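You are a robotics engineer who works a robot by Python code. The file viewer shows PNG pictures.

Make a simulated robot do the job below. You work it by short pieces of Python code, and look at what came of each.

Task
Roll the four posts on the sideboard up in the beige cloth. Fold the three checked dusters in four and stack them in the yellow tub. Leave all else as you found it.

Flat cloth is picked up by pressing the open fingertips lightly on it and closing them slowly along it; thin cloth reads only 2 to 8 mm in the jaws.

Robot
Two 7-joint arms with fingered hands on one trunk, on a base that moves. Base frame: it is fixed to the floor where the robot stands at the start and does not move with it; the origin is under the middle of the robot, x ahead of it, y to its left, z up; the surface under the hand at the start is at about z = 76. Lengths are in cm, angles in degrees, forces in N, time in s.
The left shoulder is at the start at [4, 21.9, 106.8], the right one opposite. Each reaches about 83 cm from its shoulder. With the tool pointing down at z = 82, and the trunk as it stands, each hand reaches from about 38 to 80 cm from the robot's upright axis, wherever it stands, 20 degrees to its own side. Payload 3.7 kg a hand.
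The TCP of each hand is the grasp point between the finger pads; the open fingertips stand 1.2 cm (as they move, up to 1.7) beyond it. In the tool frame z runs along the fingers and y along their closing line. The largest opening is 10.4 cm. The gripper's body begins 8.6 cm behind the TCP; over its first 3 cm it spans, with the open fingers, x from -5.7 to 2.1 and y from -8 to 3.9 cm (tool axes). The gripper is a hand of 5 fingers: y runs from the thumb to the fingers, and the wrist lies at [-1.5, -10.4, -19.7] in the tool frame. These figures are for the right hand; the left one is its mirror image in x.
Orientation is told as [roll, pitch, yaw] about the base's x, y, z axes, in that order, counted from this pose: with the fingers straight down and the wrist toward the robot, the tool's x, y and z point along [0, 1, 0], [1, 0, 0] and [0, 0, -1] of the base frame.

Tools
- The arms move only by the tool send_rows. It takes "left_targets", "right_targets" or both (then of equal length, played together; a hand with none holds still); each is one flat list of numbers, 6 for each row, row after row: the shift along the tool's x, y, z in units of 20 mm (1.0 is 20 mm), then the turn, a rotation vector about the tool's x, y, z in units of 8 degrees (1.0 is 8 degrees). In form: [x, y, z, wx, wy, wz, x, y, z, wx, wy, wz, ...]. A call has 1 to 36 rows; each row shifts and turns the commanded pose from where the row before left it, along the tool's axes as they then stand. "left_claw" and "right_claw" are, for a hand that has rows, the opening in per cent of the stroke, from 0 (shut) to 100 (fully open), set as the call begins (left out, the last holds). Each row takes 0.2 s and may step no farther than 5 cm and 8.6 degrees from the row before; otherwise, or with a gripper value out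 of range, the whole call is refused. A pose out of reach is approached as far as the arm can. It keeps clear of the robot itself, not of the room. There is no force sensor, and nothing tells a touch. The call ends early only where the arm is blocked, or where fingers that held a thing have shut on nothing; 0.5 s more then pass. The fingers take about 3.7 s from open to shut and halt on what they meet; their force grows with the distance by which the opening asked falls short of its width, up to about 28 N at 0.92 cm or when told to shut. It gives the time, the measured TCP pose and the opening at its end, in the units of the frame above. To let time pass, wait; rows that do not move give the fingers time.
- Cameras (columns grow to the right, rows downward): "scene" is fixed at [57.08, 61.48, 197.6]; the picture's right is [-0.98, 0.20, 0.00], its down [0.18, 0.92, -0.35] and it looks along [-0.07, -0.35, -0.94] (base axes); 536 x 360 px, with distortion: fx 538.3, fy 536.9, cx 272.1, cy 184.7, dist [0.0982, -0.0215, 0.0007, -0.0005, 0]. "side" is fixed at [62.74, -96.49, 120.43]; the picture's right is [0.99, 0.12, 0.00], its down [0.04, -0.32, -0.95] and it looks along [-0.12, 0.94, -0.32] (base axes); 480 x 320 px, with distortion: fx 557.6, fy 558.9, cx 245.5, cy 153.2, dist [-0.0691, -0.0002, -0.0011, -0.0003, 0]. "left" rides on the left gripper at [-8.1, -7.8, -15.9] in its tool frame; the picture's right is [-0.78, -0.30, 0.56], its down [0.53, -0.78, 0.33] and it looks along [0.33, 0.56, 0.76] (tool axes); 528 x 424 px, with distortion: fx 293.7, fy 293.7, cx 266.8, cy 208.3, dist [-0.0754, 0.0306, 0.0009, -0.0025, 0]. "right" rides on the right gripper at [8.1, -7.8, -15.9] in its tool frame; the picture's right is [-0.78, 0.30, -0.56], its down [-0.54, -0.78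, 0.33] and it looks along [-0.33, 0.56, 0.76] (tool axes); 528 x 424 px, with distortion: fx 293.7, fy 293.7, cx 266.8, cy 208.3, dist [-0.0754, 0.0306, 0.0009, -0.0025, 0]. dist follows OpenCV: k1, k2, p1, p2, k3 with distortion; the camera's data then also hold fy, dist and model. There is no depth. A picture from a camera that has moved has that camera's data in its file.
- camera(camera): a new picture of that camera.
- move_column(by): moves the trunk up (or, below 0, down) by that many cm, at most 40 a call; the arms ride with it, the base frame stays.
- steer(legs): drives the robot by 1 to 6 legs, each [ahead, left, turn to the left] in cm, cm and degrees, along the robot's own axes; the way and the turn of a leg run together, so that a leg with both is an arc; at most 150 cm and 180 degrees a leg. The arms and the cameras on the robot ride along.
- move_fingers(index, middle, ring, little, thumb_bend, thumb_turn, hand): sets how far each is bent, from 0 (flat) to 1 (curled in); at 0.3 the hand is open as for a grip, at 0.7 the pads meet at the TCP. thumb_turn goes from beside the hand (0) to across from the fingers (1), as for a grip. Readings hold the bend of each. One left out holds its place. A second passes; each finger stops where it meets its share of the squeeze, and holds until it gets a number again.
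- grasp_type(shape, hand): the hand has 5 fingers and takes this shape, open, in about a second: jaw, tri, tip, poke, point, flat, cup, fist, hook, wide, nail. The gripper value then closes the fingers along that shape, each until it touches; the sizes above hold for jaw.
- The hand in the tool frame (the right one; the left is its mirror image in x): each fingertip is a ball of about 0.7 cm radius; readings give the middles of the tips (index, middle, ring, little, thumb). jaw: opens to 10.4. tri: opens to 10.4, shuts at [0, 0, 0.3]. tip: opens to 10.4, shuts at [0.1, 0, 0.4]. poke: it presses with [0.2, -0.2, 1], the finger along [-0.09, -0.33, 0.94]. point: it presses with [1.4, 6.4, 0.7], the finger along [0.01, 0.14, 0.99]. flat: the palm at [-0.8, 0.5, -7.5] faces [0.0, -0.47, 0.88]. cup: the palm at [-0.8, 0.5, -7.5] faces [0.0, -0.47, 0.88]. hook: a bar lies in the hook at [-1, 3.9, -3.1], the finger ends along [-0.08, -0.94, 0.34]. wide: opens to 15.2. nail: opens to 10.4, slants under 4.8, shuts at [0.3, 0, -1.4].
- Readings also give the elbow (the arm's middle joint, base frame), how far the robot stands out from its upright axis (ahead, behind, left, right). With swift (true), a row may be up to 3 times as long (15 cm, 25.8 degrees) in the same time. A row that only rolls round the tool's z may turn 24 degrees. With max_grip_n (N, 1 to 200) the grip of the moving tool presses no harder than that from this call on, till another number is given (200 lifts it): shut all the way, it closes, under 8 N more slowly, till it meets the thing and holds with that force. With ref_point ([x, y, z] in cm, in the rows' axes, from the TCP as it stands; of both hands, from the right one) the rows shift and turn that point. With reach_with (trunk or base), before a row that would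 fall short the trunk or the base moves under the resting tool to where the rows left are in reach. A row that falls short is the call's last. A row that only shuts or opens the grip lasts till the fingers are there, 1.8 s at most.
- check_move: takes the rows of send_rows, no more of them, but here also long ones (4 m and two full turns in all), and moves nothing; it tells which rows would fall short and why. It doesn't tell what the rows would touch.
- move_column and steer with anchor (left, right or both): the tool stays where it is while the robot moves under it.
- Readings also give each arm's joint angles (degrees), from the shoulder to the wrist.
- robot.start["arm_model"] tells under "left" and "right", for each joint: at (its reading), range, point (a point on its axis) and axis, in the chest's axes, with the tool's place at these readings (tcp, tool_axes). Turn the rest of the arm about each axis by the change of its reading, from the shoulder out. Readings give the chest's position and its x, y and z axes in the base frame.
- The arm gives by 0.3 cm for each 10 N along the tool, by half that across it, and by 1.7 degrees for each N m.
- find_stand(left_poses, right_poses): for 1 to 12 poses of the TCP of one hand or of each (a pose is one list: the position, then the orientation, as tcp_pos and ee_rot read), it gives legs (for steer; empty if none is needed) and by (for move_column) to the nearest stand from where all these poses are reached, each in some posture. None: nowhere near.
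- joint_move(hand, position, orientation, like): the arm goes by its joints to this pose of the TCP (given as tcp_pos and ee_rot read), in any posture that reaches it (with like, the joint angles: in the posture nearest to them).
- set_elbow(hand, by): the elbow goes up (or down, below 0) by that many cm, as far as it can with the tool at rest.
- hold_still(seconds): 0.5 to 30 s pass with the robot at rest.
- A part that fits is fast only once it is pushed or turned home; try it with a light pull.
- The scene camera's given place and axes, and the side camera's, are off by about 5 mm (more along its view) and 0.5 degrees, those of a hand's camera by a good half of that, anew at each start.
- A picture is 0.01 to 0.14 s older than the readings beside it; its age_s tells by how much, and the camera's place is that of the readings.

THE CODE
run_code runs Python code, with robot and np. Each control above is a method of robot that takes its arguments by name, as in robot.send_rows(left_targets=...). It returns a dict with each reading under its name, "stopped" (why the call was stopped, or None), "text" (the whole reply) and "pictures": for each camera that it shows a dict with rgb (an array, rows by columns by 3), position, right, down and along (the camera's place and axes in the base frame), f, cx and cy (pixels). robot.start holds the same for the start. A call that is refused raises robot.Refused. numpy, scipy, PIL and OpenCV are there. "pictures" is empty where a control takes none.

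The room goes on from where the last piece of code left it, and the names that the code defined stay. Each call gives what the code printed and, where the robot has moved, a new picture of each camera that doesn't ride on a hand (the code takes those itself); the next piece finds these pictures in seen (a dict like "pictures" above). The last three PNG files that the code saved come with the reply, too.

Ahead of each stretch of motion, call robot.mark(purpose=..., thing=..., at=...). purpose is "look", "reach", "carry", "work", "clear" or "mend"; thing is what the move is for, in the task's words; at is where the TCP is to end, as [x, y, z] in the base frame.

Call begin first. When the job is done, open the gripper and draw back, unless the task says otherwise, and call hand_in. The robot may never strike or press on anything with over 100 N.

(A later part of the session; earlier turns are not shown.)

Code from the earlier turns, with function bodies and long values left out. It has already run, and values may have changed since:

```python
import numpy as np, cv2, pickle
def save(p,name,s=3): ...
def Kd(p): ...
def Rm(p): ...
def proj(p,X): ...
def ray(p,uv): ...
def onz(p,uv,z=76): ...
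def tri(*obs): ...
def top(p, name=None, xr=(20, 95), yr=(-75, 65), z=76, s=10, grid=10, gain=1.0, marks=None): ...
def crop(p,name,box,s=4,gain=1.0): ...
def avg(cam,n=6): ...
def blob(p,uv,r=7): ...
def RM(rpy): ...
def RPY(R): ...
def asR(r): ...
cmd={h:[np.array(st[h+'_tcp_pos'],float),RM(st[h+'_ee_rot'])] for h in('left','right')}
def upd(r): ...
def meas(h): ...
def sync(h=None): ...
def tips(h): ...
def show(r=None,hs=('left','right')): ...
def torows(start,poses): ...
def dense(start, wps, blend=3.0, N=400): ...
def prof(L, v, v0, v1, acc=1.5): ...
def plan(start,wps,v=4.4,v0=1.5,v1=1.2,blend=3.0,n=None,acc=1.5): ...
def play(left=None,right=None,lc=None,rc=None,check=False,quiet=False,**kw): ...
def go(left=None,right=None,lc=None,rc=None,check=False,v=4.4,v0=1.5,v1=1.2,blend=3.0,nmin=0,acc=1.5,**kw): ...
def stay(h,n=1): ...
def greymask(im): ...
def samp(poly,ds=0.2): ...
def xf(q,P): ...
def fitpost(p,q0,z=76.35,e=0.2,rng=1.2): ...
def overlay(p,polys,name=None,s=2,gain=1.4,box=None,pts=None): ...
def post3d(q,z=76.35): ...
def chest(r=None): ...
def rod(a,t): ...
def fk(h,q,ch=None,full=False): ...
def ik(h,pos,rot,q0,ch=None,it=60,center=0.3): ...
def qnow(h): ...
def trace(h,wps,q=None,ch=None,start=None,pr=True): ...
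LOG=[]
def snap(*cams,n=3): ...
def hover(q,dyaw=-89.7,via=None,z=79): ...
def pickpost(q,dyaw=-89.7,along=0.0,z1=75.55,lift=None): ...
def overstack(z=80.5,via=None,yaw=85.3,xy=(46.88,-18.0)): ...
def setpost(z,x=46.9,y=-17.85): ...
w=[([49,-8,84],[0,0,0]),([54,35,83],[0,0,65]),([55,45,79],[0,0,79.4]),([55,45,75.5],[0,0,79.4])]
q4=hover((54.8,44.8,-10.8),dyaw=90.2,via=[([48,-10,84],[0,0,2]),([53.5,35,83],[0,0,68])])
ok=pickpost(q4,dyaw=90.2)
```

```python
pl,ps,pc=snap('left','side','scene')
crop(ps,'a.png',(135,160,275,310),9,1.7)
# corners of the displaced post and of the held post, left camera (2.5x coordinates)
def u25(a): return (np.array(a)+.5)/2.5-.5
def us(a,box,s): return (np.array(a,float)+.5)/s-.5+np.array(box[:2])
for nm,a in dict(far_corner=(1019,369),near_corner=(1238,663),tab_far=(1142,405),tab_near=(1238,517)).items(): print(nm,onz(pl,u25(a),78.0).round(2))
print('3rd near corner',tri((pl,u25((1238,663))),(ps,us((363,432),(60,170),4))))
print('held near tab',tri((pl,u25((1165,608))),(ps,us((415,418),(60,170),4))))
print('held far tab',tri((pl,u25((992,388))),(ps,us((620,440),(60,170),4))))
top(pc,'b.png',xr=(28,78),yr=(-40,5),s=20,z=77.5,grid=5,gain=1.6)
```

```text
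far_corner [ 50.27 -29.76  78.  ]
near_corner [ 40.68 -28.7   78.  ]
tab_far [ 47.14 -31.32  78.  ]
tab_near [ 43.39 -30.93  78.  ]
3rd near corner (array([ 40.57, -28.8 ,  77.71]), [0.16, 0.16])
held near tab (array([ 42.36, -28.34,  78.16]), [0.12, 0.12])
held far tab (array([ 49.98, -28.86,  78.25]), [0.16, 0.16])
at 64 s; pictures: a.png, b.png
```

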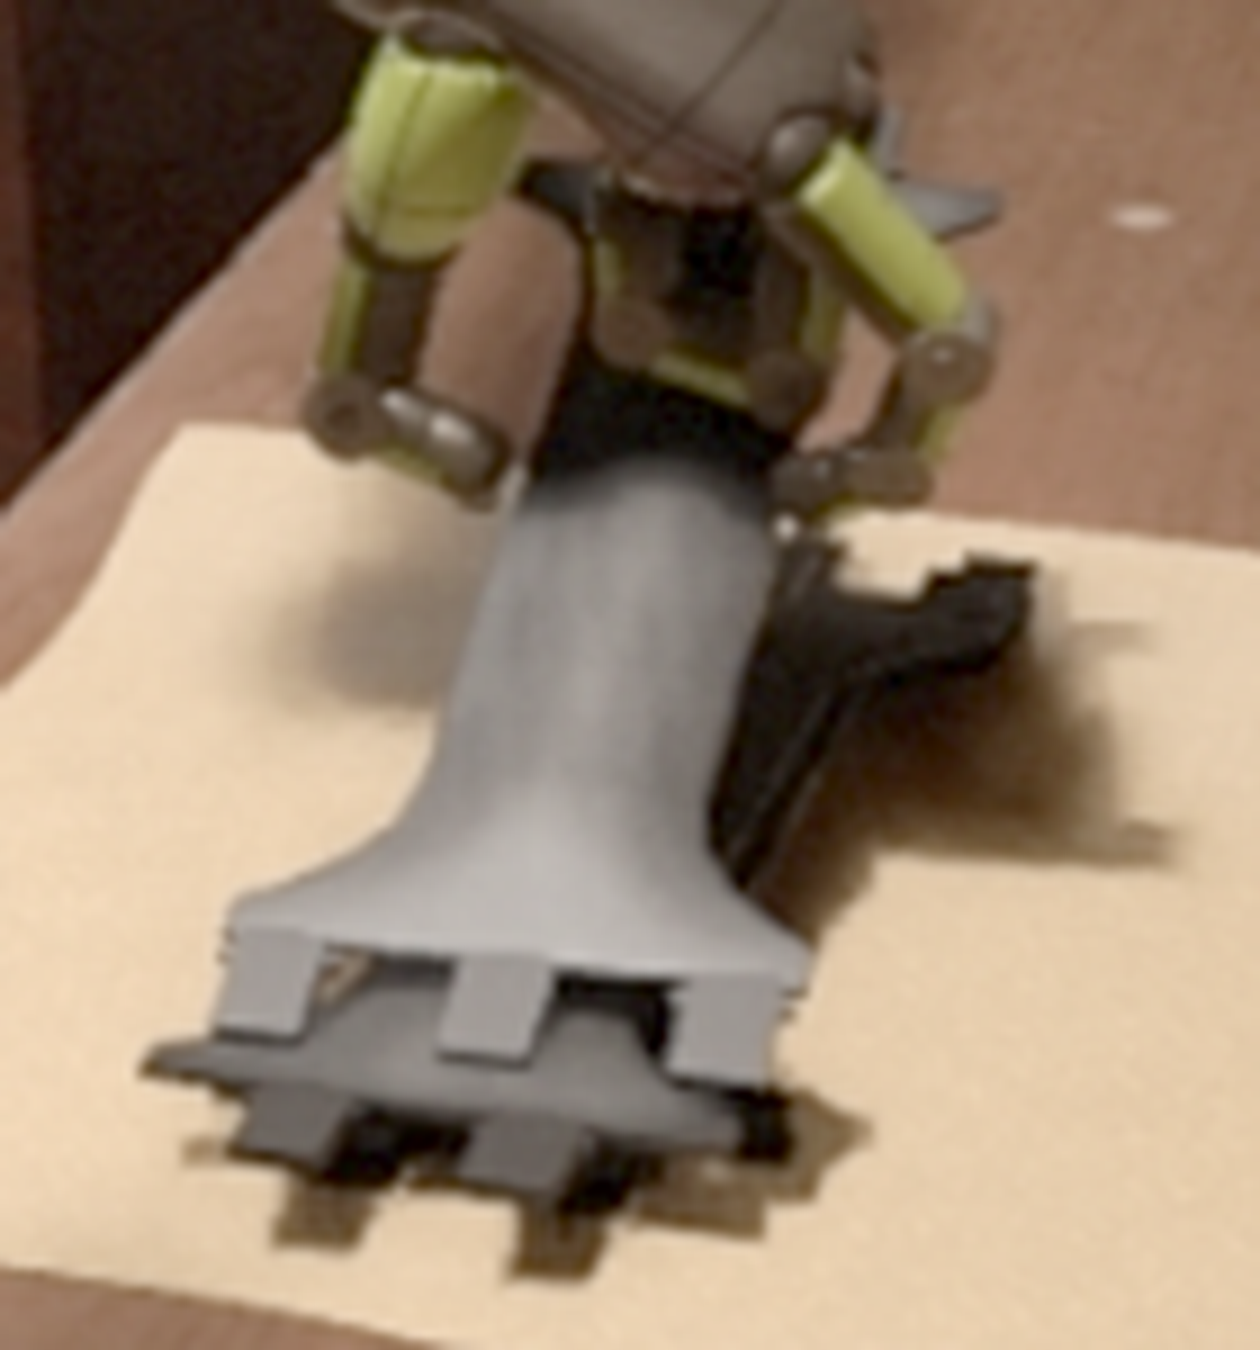

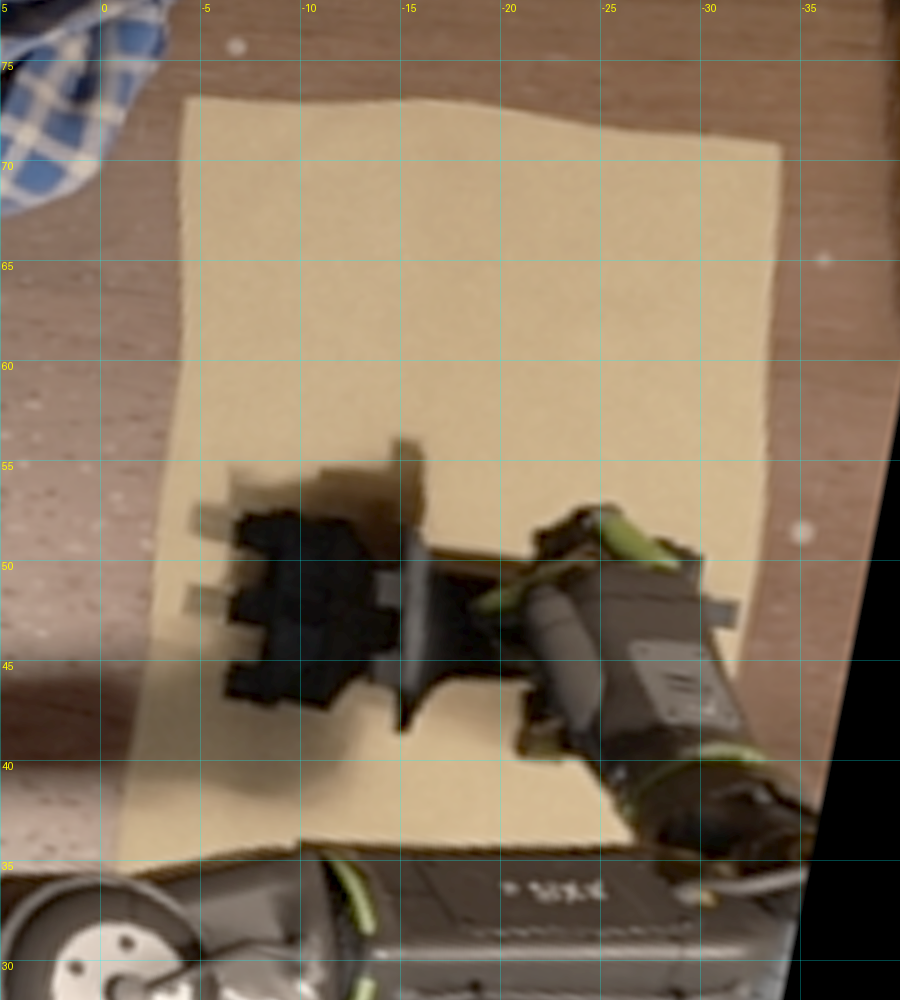

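```python
robot.mark(purpose='carry',thing='post',at=[46.45,-19.9,77.85])
R=RM([0,0,-5.7])
r=go(left=[([46.6,-18.3,79.3],[0,0,-5]),([46.45,-19.85,78.3],R),([46.45,-19.85,77.85],R)],v=1.0,v0=0.7,v1=0.4,acc=0.4,blend=0.8)
pl,ps=snap('left','side')
crop(pl,'a.png',(130,80,528,424),3,1.2); crop(ps,'b.png',(135,160,275,310),8,1.7)
```

```text
t 65.5 stopped None base [-0.26, -0.07, 0.1] chest z 106.8
  left [46.4, -19.96, 78.08] [0.1, 0.0, -5.9] gap 4.51 err [-0.05 -0.11  0.23] q [76.0, -14.5, -91.8, 73.3, 39.6, -83.7, 85.3] elb [33.27, 11.98, 99.5]
at 65 s; pictures: scene, side, a.png, b.png
```

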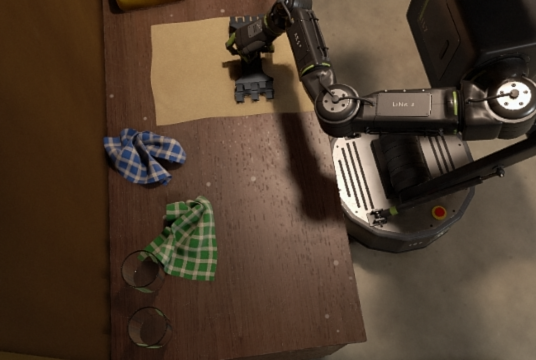

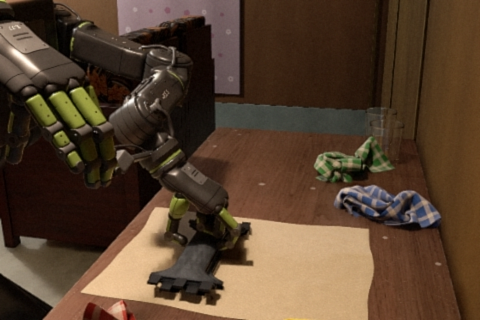

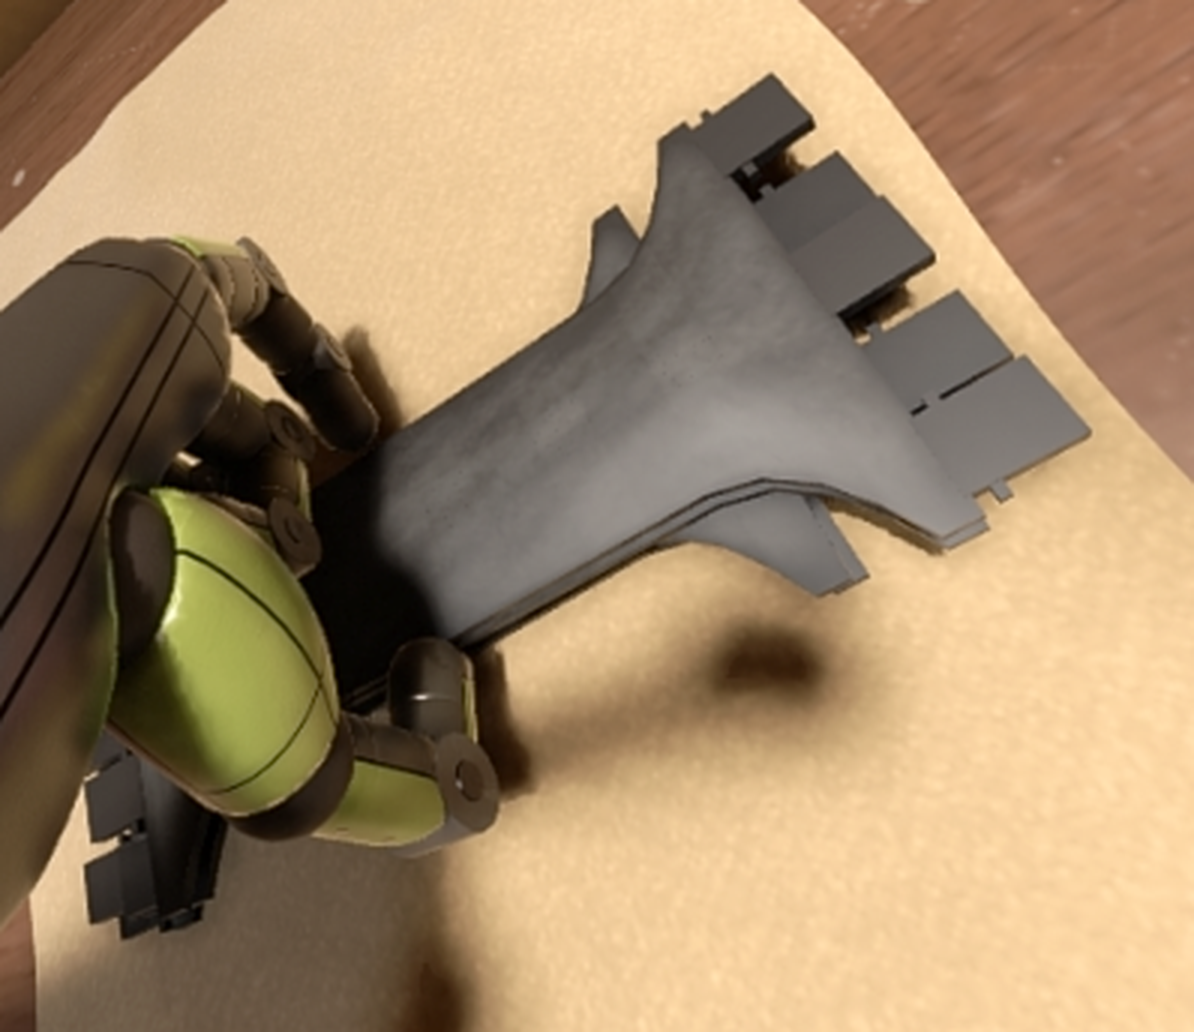

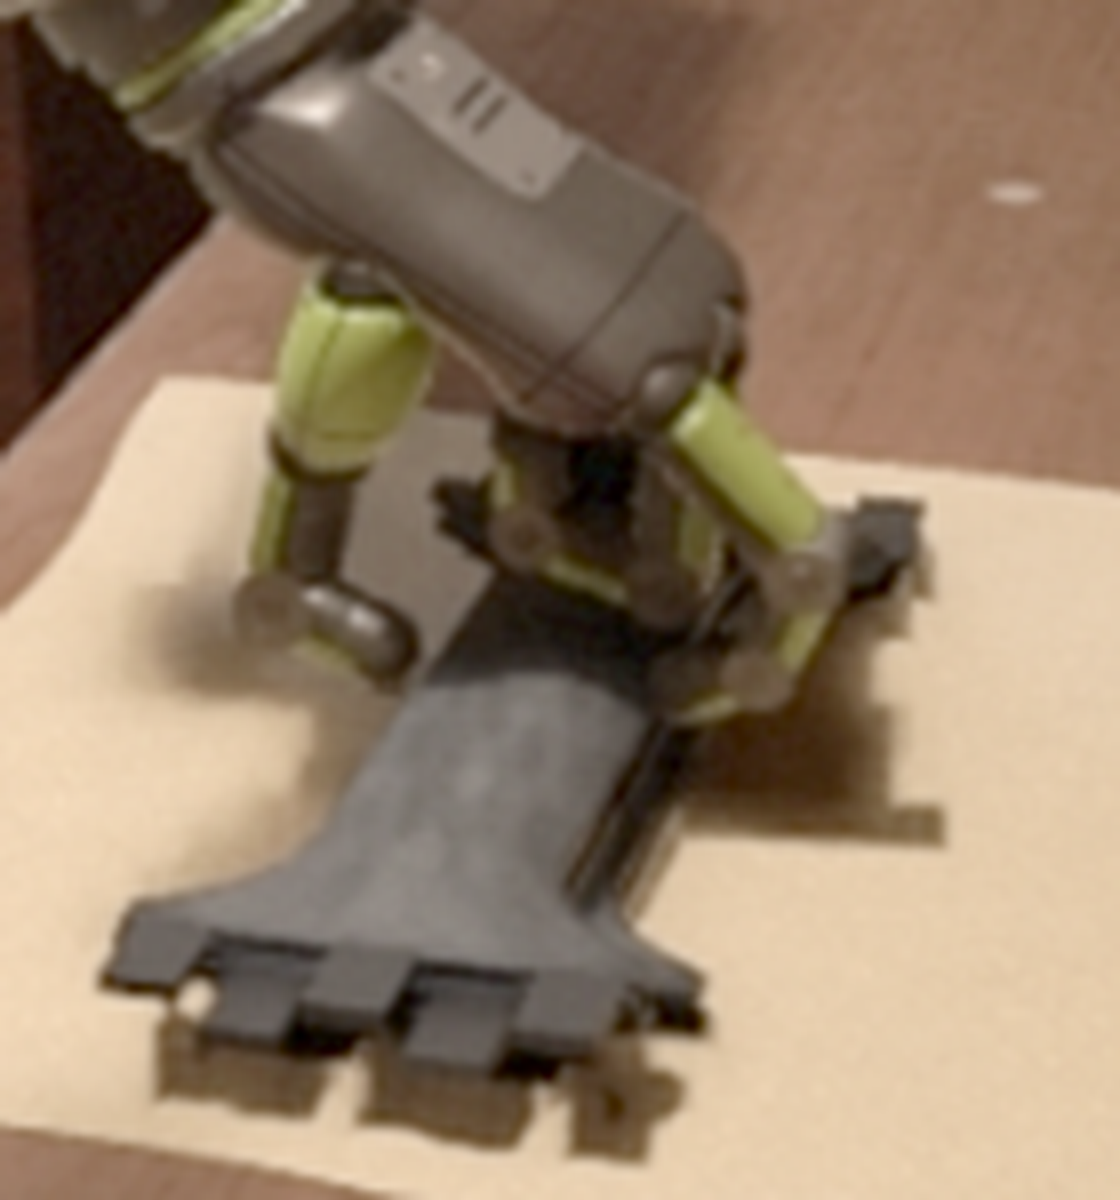

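```python
robot.mark(purpose='mend',thing='posts',at=[46.85,-17.9,77.3])
R=cmd['left'][1]
r=play(left=[(np.array([46.5,-19.85,z]),R) for z in(78.0,78.0,77.6,77.3)],lc=54)
r=play(left=[(np.array([46.5,-19.85,77.2]),R)]*2,lc=0,max_grip_n=5); print(r['left_fingertips'])
pl,ps=snap('left','side')
crop(pl,'a.png',(130,80,528,424),3,1.2); crop(ps,'b.png',(135,160,275,310),8,1.7)
```

```text
t 66.8 stopped None base [-0.26, -0.07, 0.1] chest z 106.8
  left [46.45, -19.97, 77.38] [0.2, 0.1, -5.9] gap 5.64 err [-0.05 -0.12  0.08] q [75.3, -14.7, -92.3, 72.7, 39.1, -83.1, 85.3] elb [33.21, 11.99, 99.09]
t 68.1 stopped None base [-0.26, -0.07, 0.1] chest z 106.8
  left [46.43, -19.91, 77.36] [0.2, 0.0, -5.9] gap 5.18 err [-0.07 -0.06  0.16] q [75.3, -14.5, -92.3, 72.9, 39.0, -83.1, 85.4] elb [33.21, 11.99, 99.09]
[[-0.04, 3.01, -1.19], [0.81, -0.4, -5.42], [2.45, -0.75, -6.2], [3.63, -0.8, -6.75], [-0.06, -3.16, -1.07]]
at 68 s; pictures: scene, side, a.png, b.png
```

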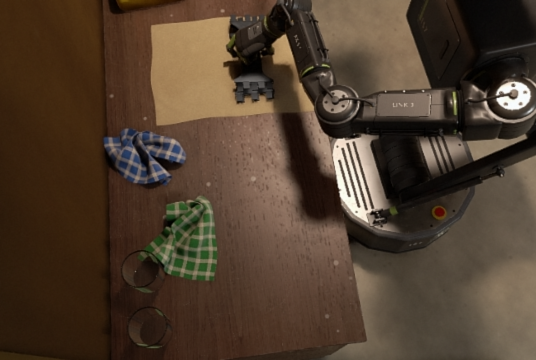

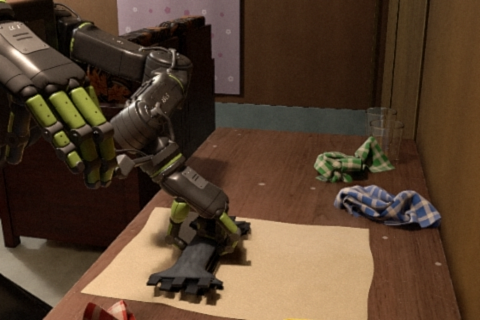

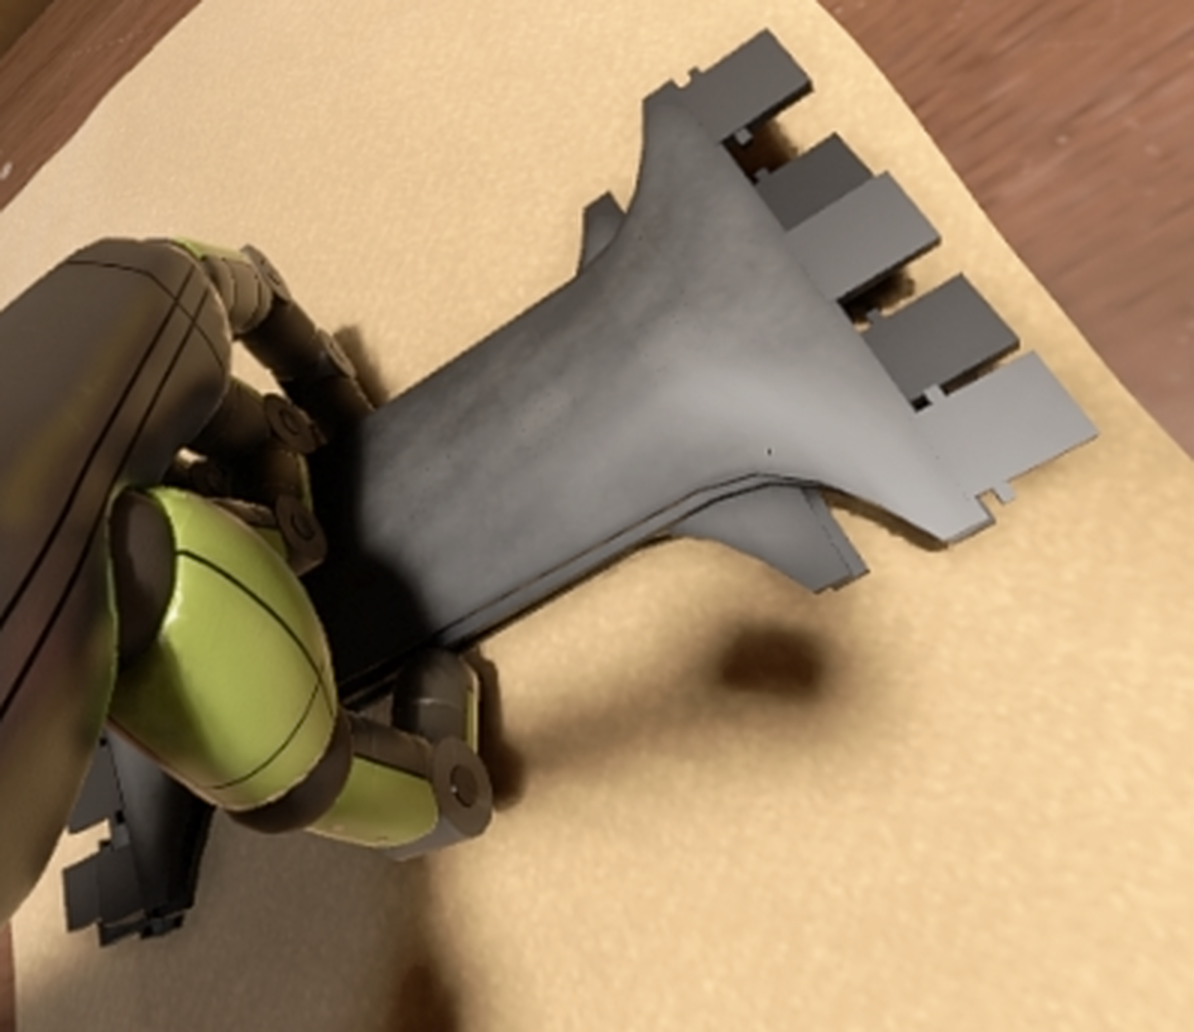

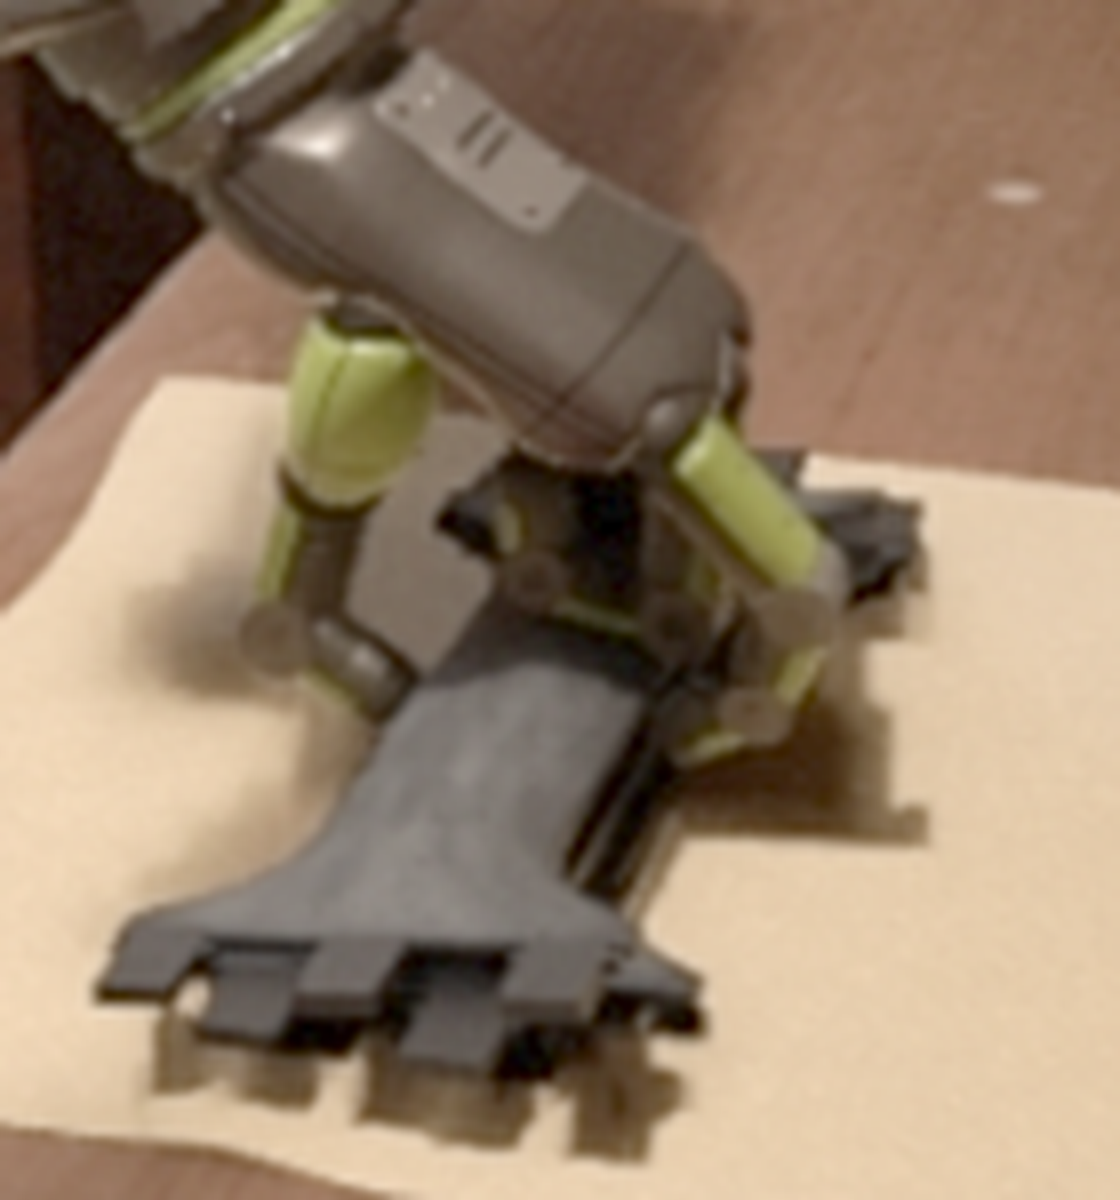

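```python
r=go(left=[([46.85,-17.9,77.3],[0,0,-5])],v=0.6,v0=0.3,v1=0.3,acc=0.3); print(r['left_fingertips'])
pl,ps=snap('left','side')
crop(pl,'a.png',(130,80,528,424),3,1.2); crop(ps,'b.png',(135,160,275,310),8,1.7)
```

```text
t 69.5 stopped None base [-0.26, -0.07, 0.1] chest z 106.8
  left [46.78, -18.05, 77.42] [0.2, 0.0, -4.9] gap 5.16 err [-0.07 -0.15  0.12] q [75.2, -11.3, -91.9, 76.6, 38.7, -84.2, 86.2] elb [33.71, 13.77, 98.98]
[[-0.04, 3.01, -1.19], [0.87, -0.29, -5.67], [2.55, -0.51, -6.37], [3.65, -0.65, -6.86], [-0.07, -3.12, -1.25]]
at 70 s; pictures: scene, side, a.png, b.png
```

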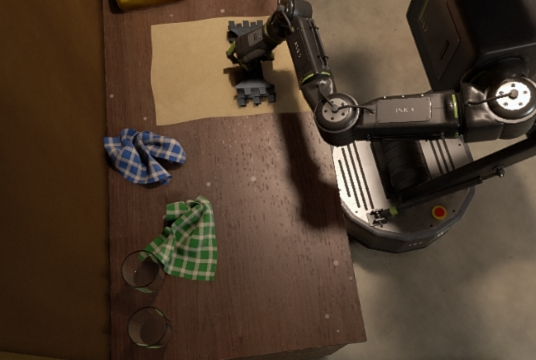

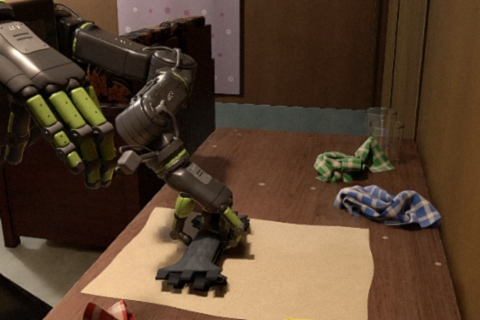

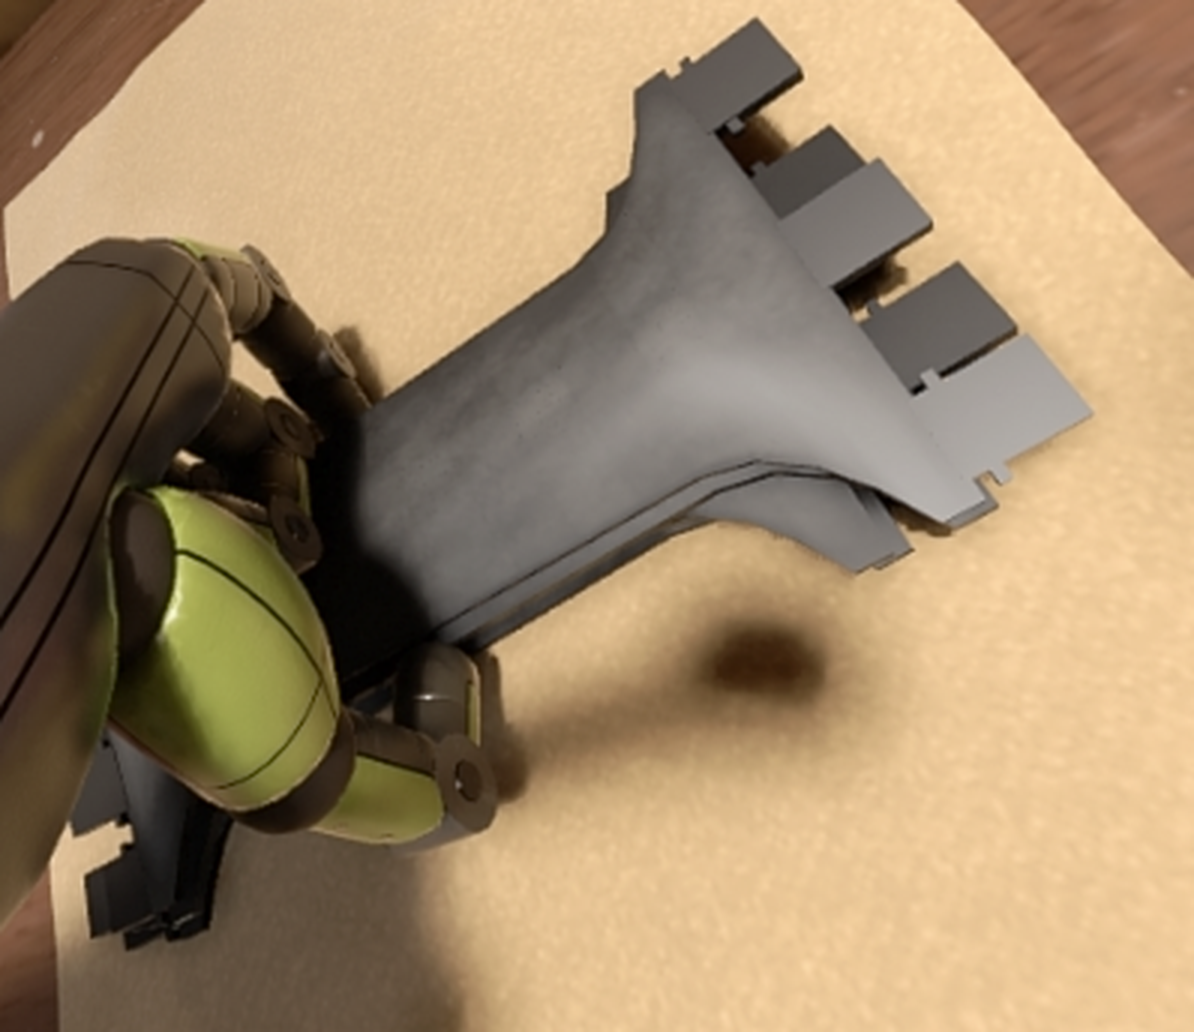

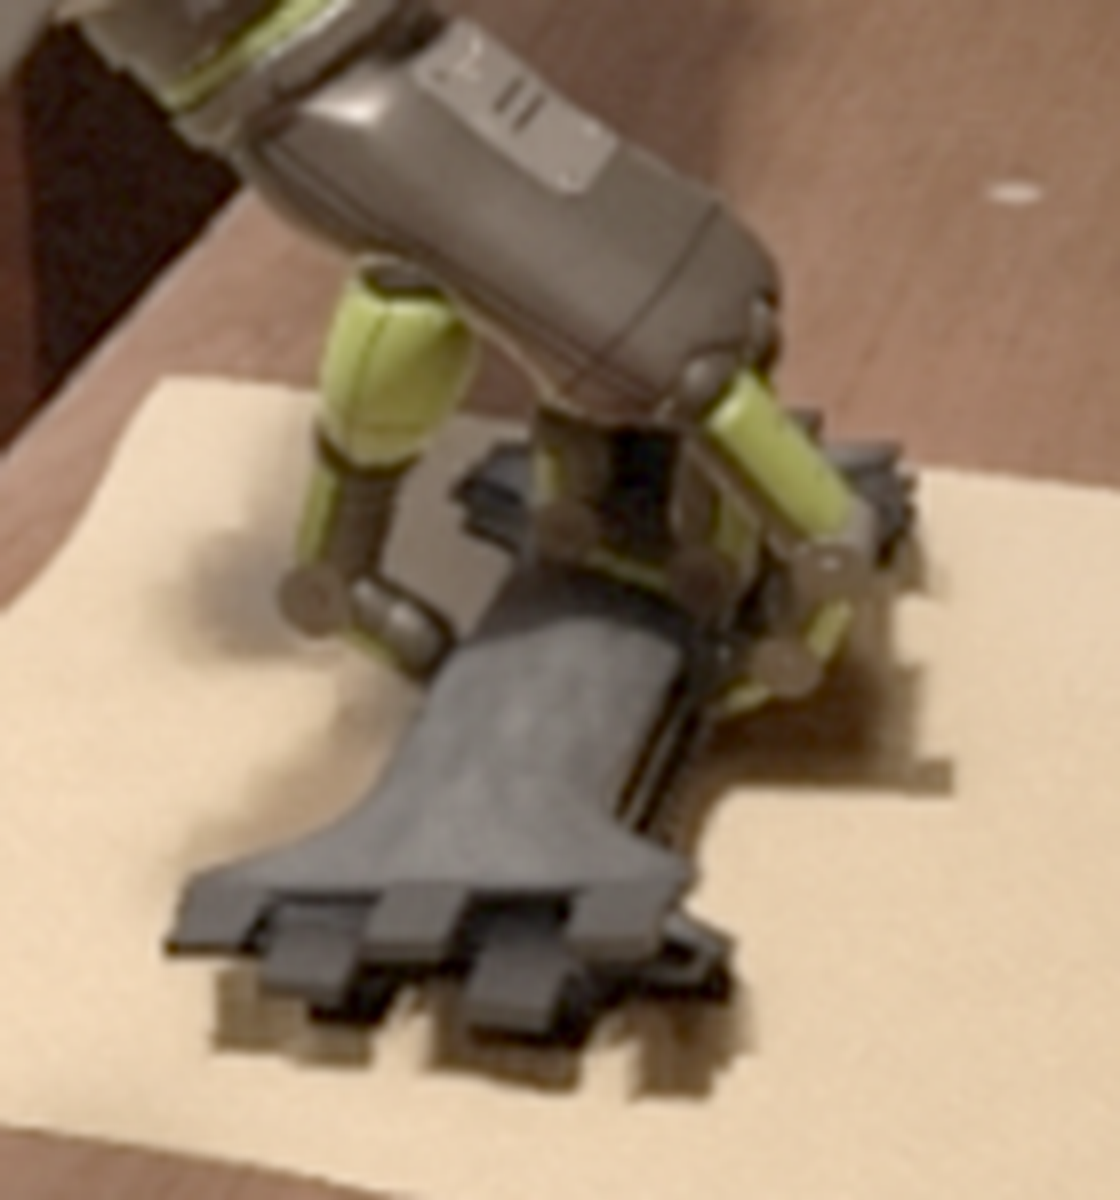

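```python
robot.mark(purpose='clear',thing='posts',at=[46.85,-17.7,81.5])
R=cmd['left'][1]
r=play(left=[(np.array([46.85,-17.9,z]),R) for z in(77.35,77.5,77.7,78.5,80,81.3)],lc=60)
robot.mark(purpose='reach',thing='posts',at=[46.95,-17.55,77.7])
r=upd(robot.grasp_type(shape='tri',hand='left')); print(r['left_fingertips'],r['left_finger_gap'])
pl,ps,pc=snap('left','side','scene')
crop(pl,'a.png',(130,80,528,424),3,1.2); crop(ps,'b.png',(135,160,275,310),8,1.7)
print(fitpost(pl,[46.8,-18,-95],z=78.7))
```

```text
t 71.8 stopped None base [-0.26, -0.07, 0.1] chest z 106.66
  left [46.78, -17.97, 81.36] [0.2, 0.0, -5.0] gap 6.24 err [-0.07 -0.07  0.06] q [79.6, -10.9, -89.1, 78.9, 42.5, -87.5, 85.3] elb [34.31, 13.89, 101.21]
[[-0.85, 5.54, 0.41], [0.94, 5.38, 0.42], [2.54, -0.67, -5.47], [3.57, -0.77, -6.28], [-0.06, -5.93, 0.14]] 9.5
(array([ 46.75, -18.42, -94.14]), np.float64(0.151))
at 73 s; pictures: scene, side, a.png, b.png
```

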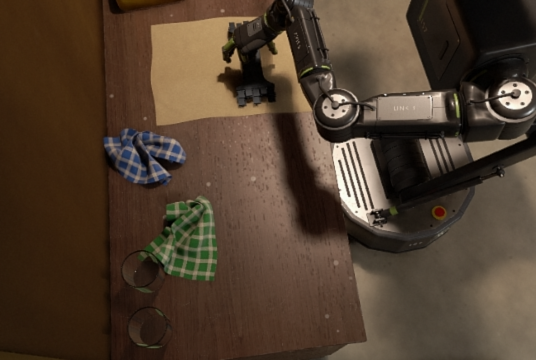

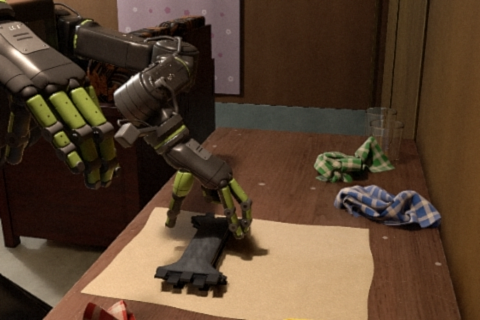

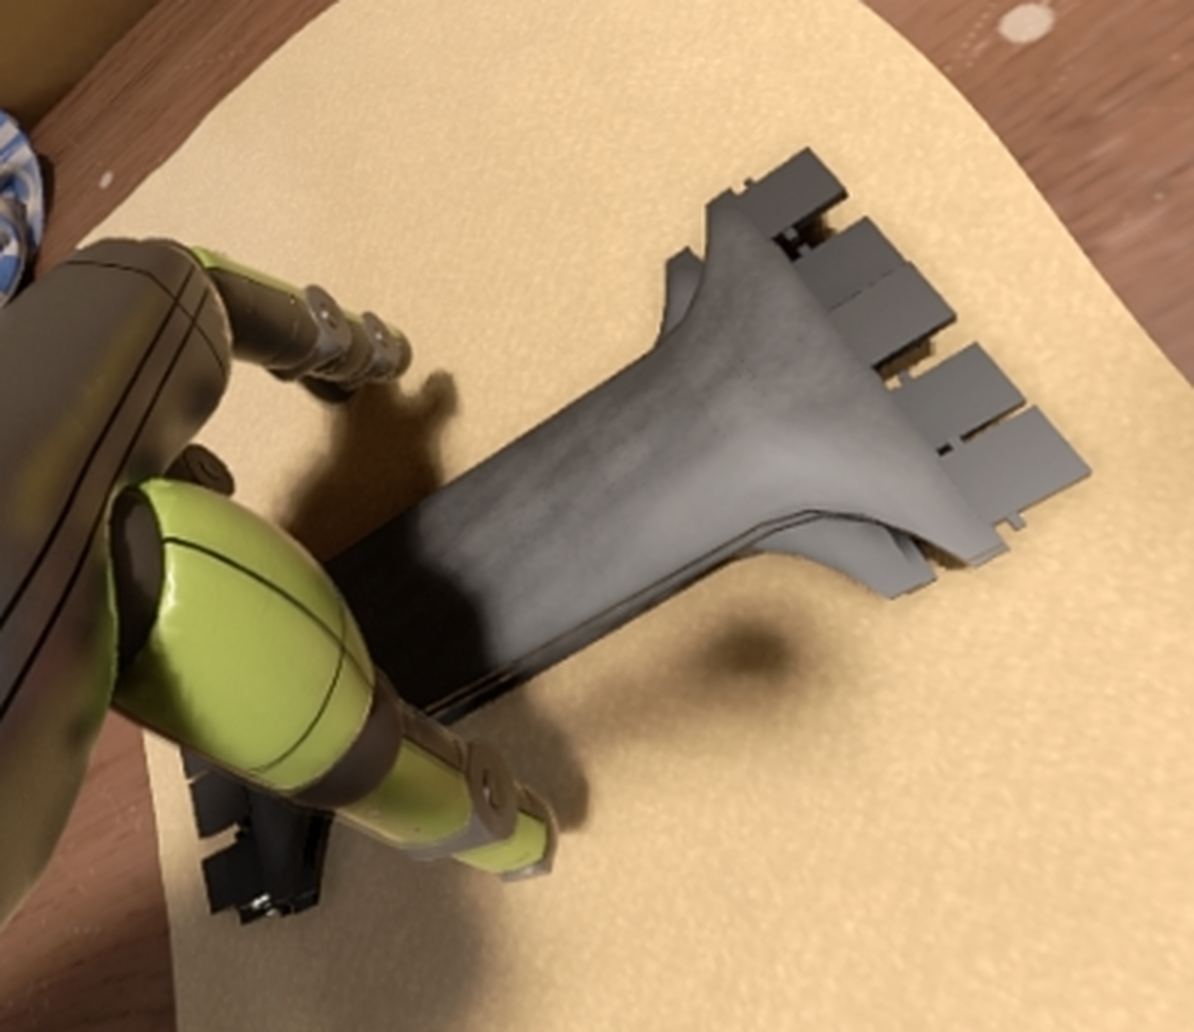

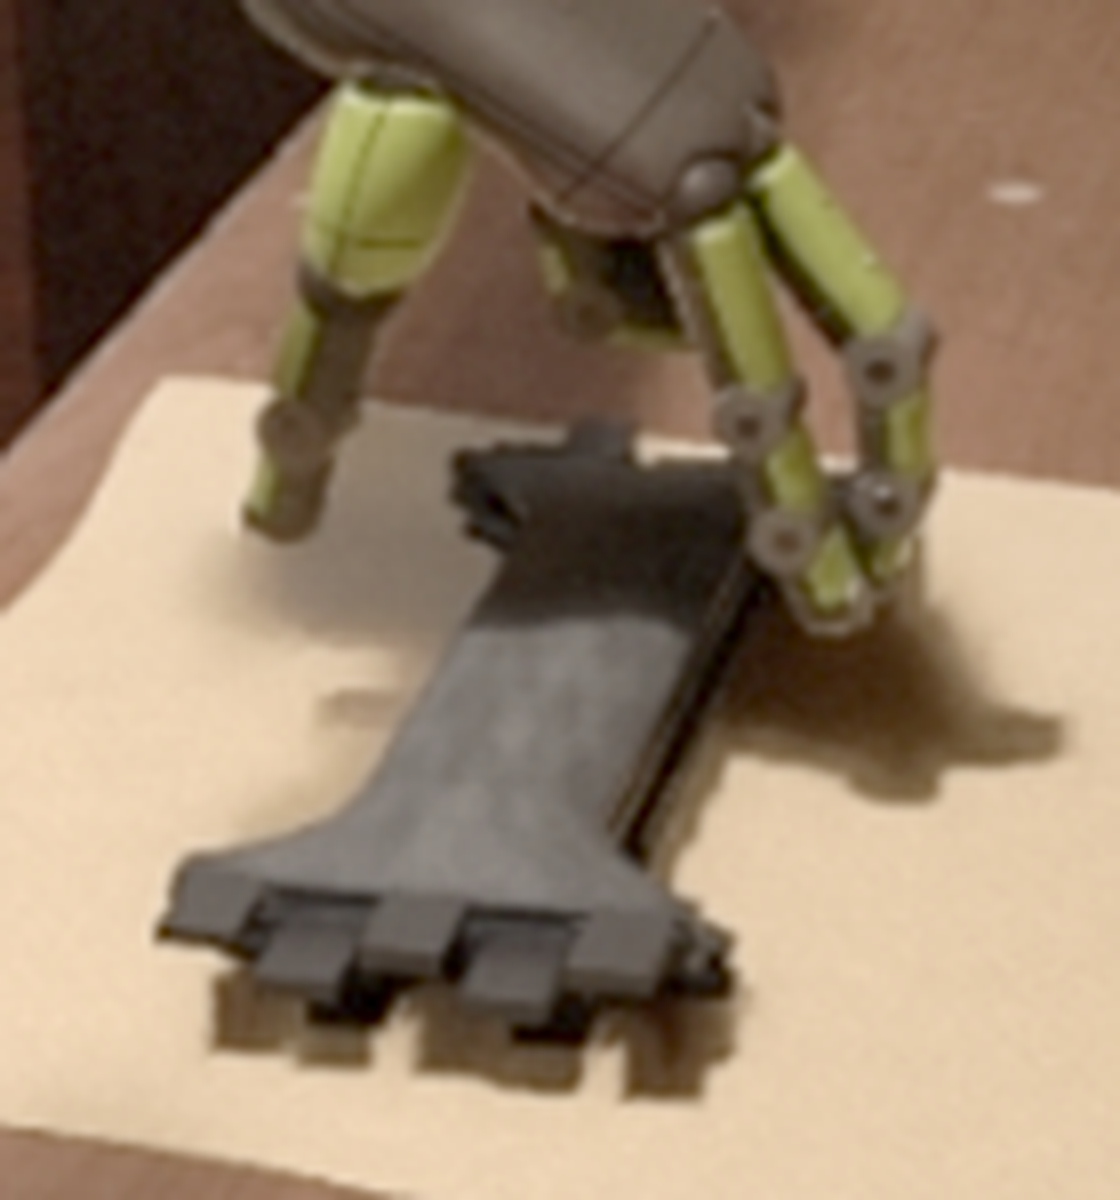

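```python
r=go(left=[([46.95,-17.55,77.7],[0,0,-4.5])],v=0.9,v0=0.6,v1=0.4,acc=0.3,lc=0,max_grip_n=6); print(r['left_fingertips'])
r=play(left=stay('left',2)); print(r['left_fingertips'])
pl,ps=snap('left','side')
crop(pl,'a.png',(130,80,528,424),3,1.2); crop(ps,'b.png',(135,160,275,310),8,1.7)
```

```text
t 74.6 stopped None base [-0.26, -0.07, 0.1] chest z 106.66
  left [46.85, -17.66, 77.78] [0.3, 0.1, -4.5] gap 6.0 err [-0.1  -0.11  0.08] q [75.9, -10.7, -91.6, 77.4, 39.3, -85.0, 86.4] elb [33.8, 13.99, 99.22]
[[-0.95, 3.68, 0.41], [0.96, 3.45, 0.44], [2.54, -0.67, -5.47], [3.57, -0.77, -6.28], [0.06, -3.87, 0.29]]
t 75.6 stopped None base [-0.26, -0.07, 0.1] chest z 106.66
  left [46.85, -17.65, 77.77] [0.3, 0.1, -4.5] gap 4.82 err [-0.1  -0.1   0.07] q [75.9, -10.7, -91.6, 77.4, 39.4, -85.0, 86.4] elb [33.88, 13.99, 99.19]
[[-0.89, 2.98, 0.45], [0.95, 3.01, 0.41], [2.51, -0.74, -5.78], [3.64, -0.82, -6.35], [0.01, -3.4, 0.38]]
at 76 s; pictures: scene, side, a.png, b.png
```

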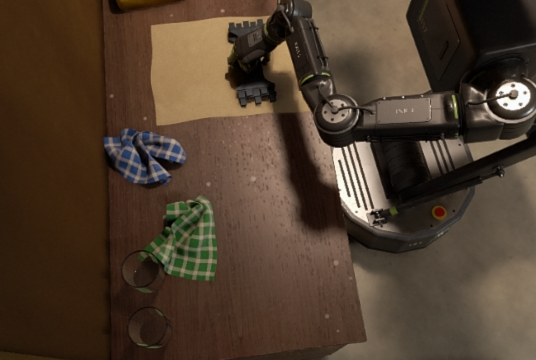

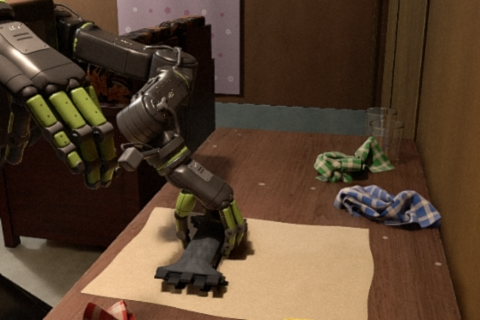

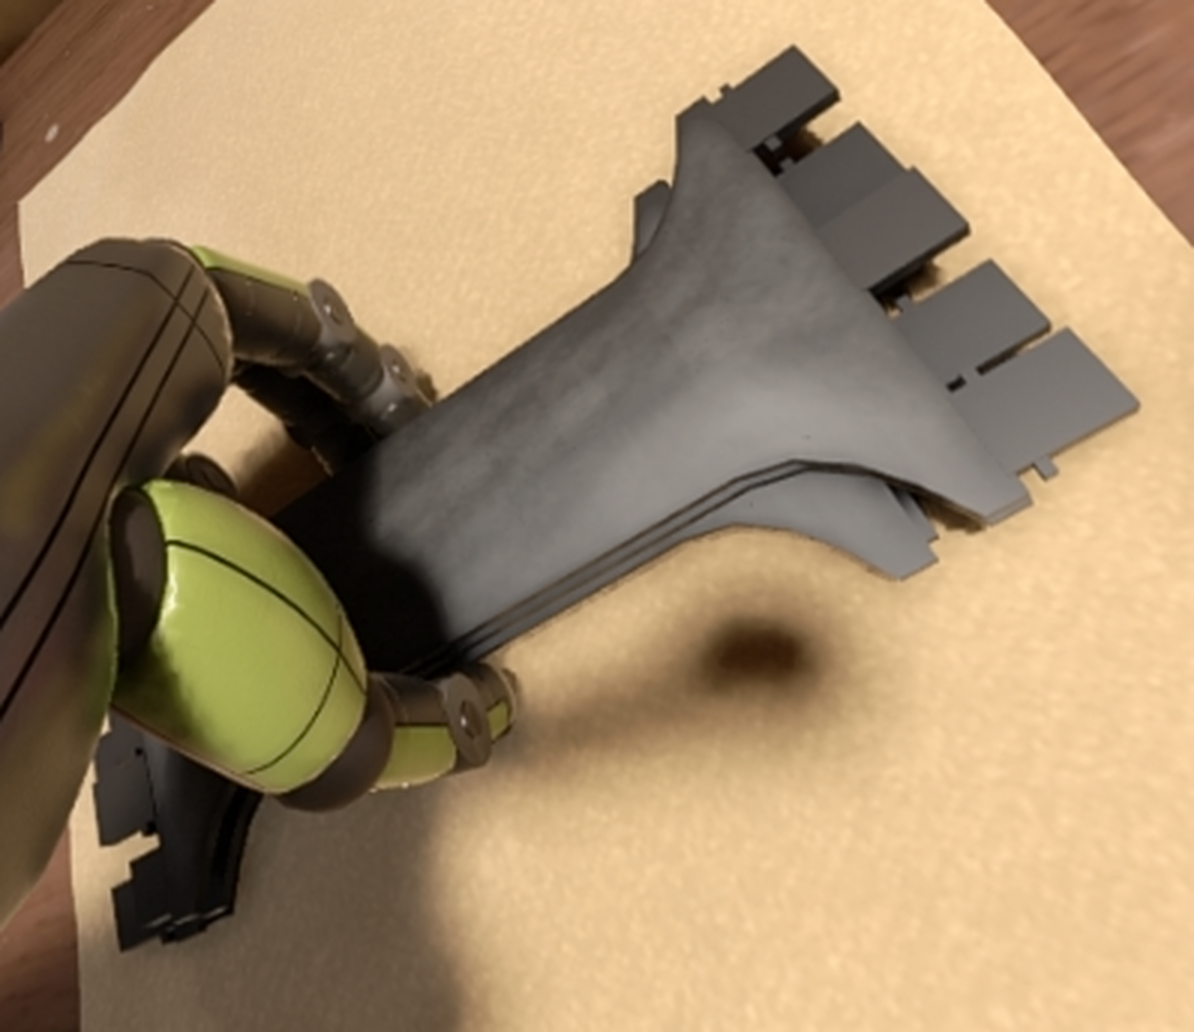

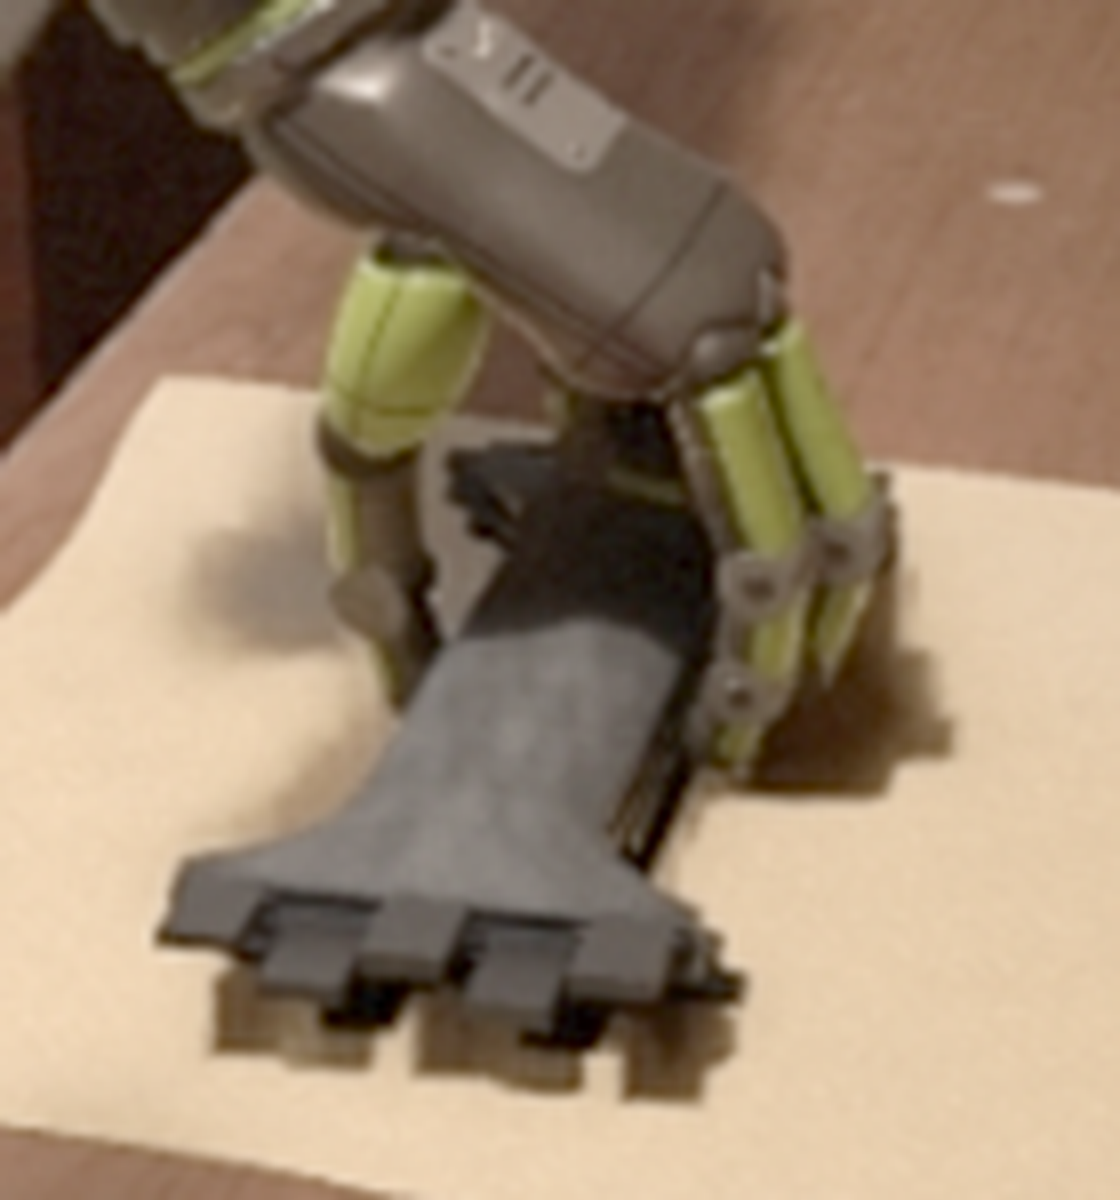

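```python
robot.mark(purpose='carry',thing='posts',at=[50.9,-18.1,77.8])
r=go(left=[([50.9,-18.1,77.8],[0,0,-5])],v=0.7,v0=0.3,v1=0.3,acc=0.3); print(r['left_fingertips'])
pl,ps,pc=snap('left','side','scene')
crop(pl,'a.png',(130,80,528,424),3,1.2); crop(ps,'b.png',(60,170,400,320),4,1.5)
top(pc,'c.png',xr=(28,78),yr=(-40,5),s=20,z=76.3,grid=5,gain=1.6)
```

```text
t 77.9 stopped None base [-0.26, -0.07, 0.1] chest z 106.71
  left [50.85, -18.25, 77.89] [0.3, -0.1, -5.0] gap 4.73 err [-0.05 -0.15  0.09] q [77.0, -13.1, -91.2, 66.9, 41.0, -78.7, 80.2] elb [33.71, 12.79, 99.89]
[[-0.77, 2.98, 0.4], [0.93, 2.92, 0.44], [2.48, -0.59, -6.43], [3.78, -0.57, -7.12], [0.01, -3.4, 0.38]]
at 78 s; pictures: scene, side, a.png, b.png, c.png
```

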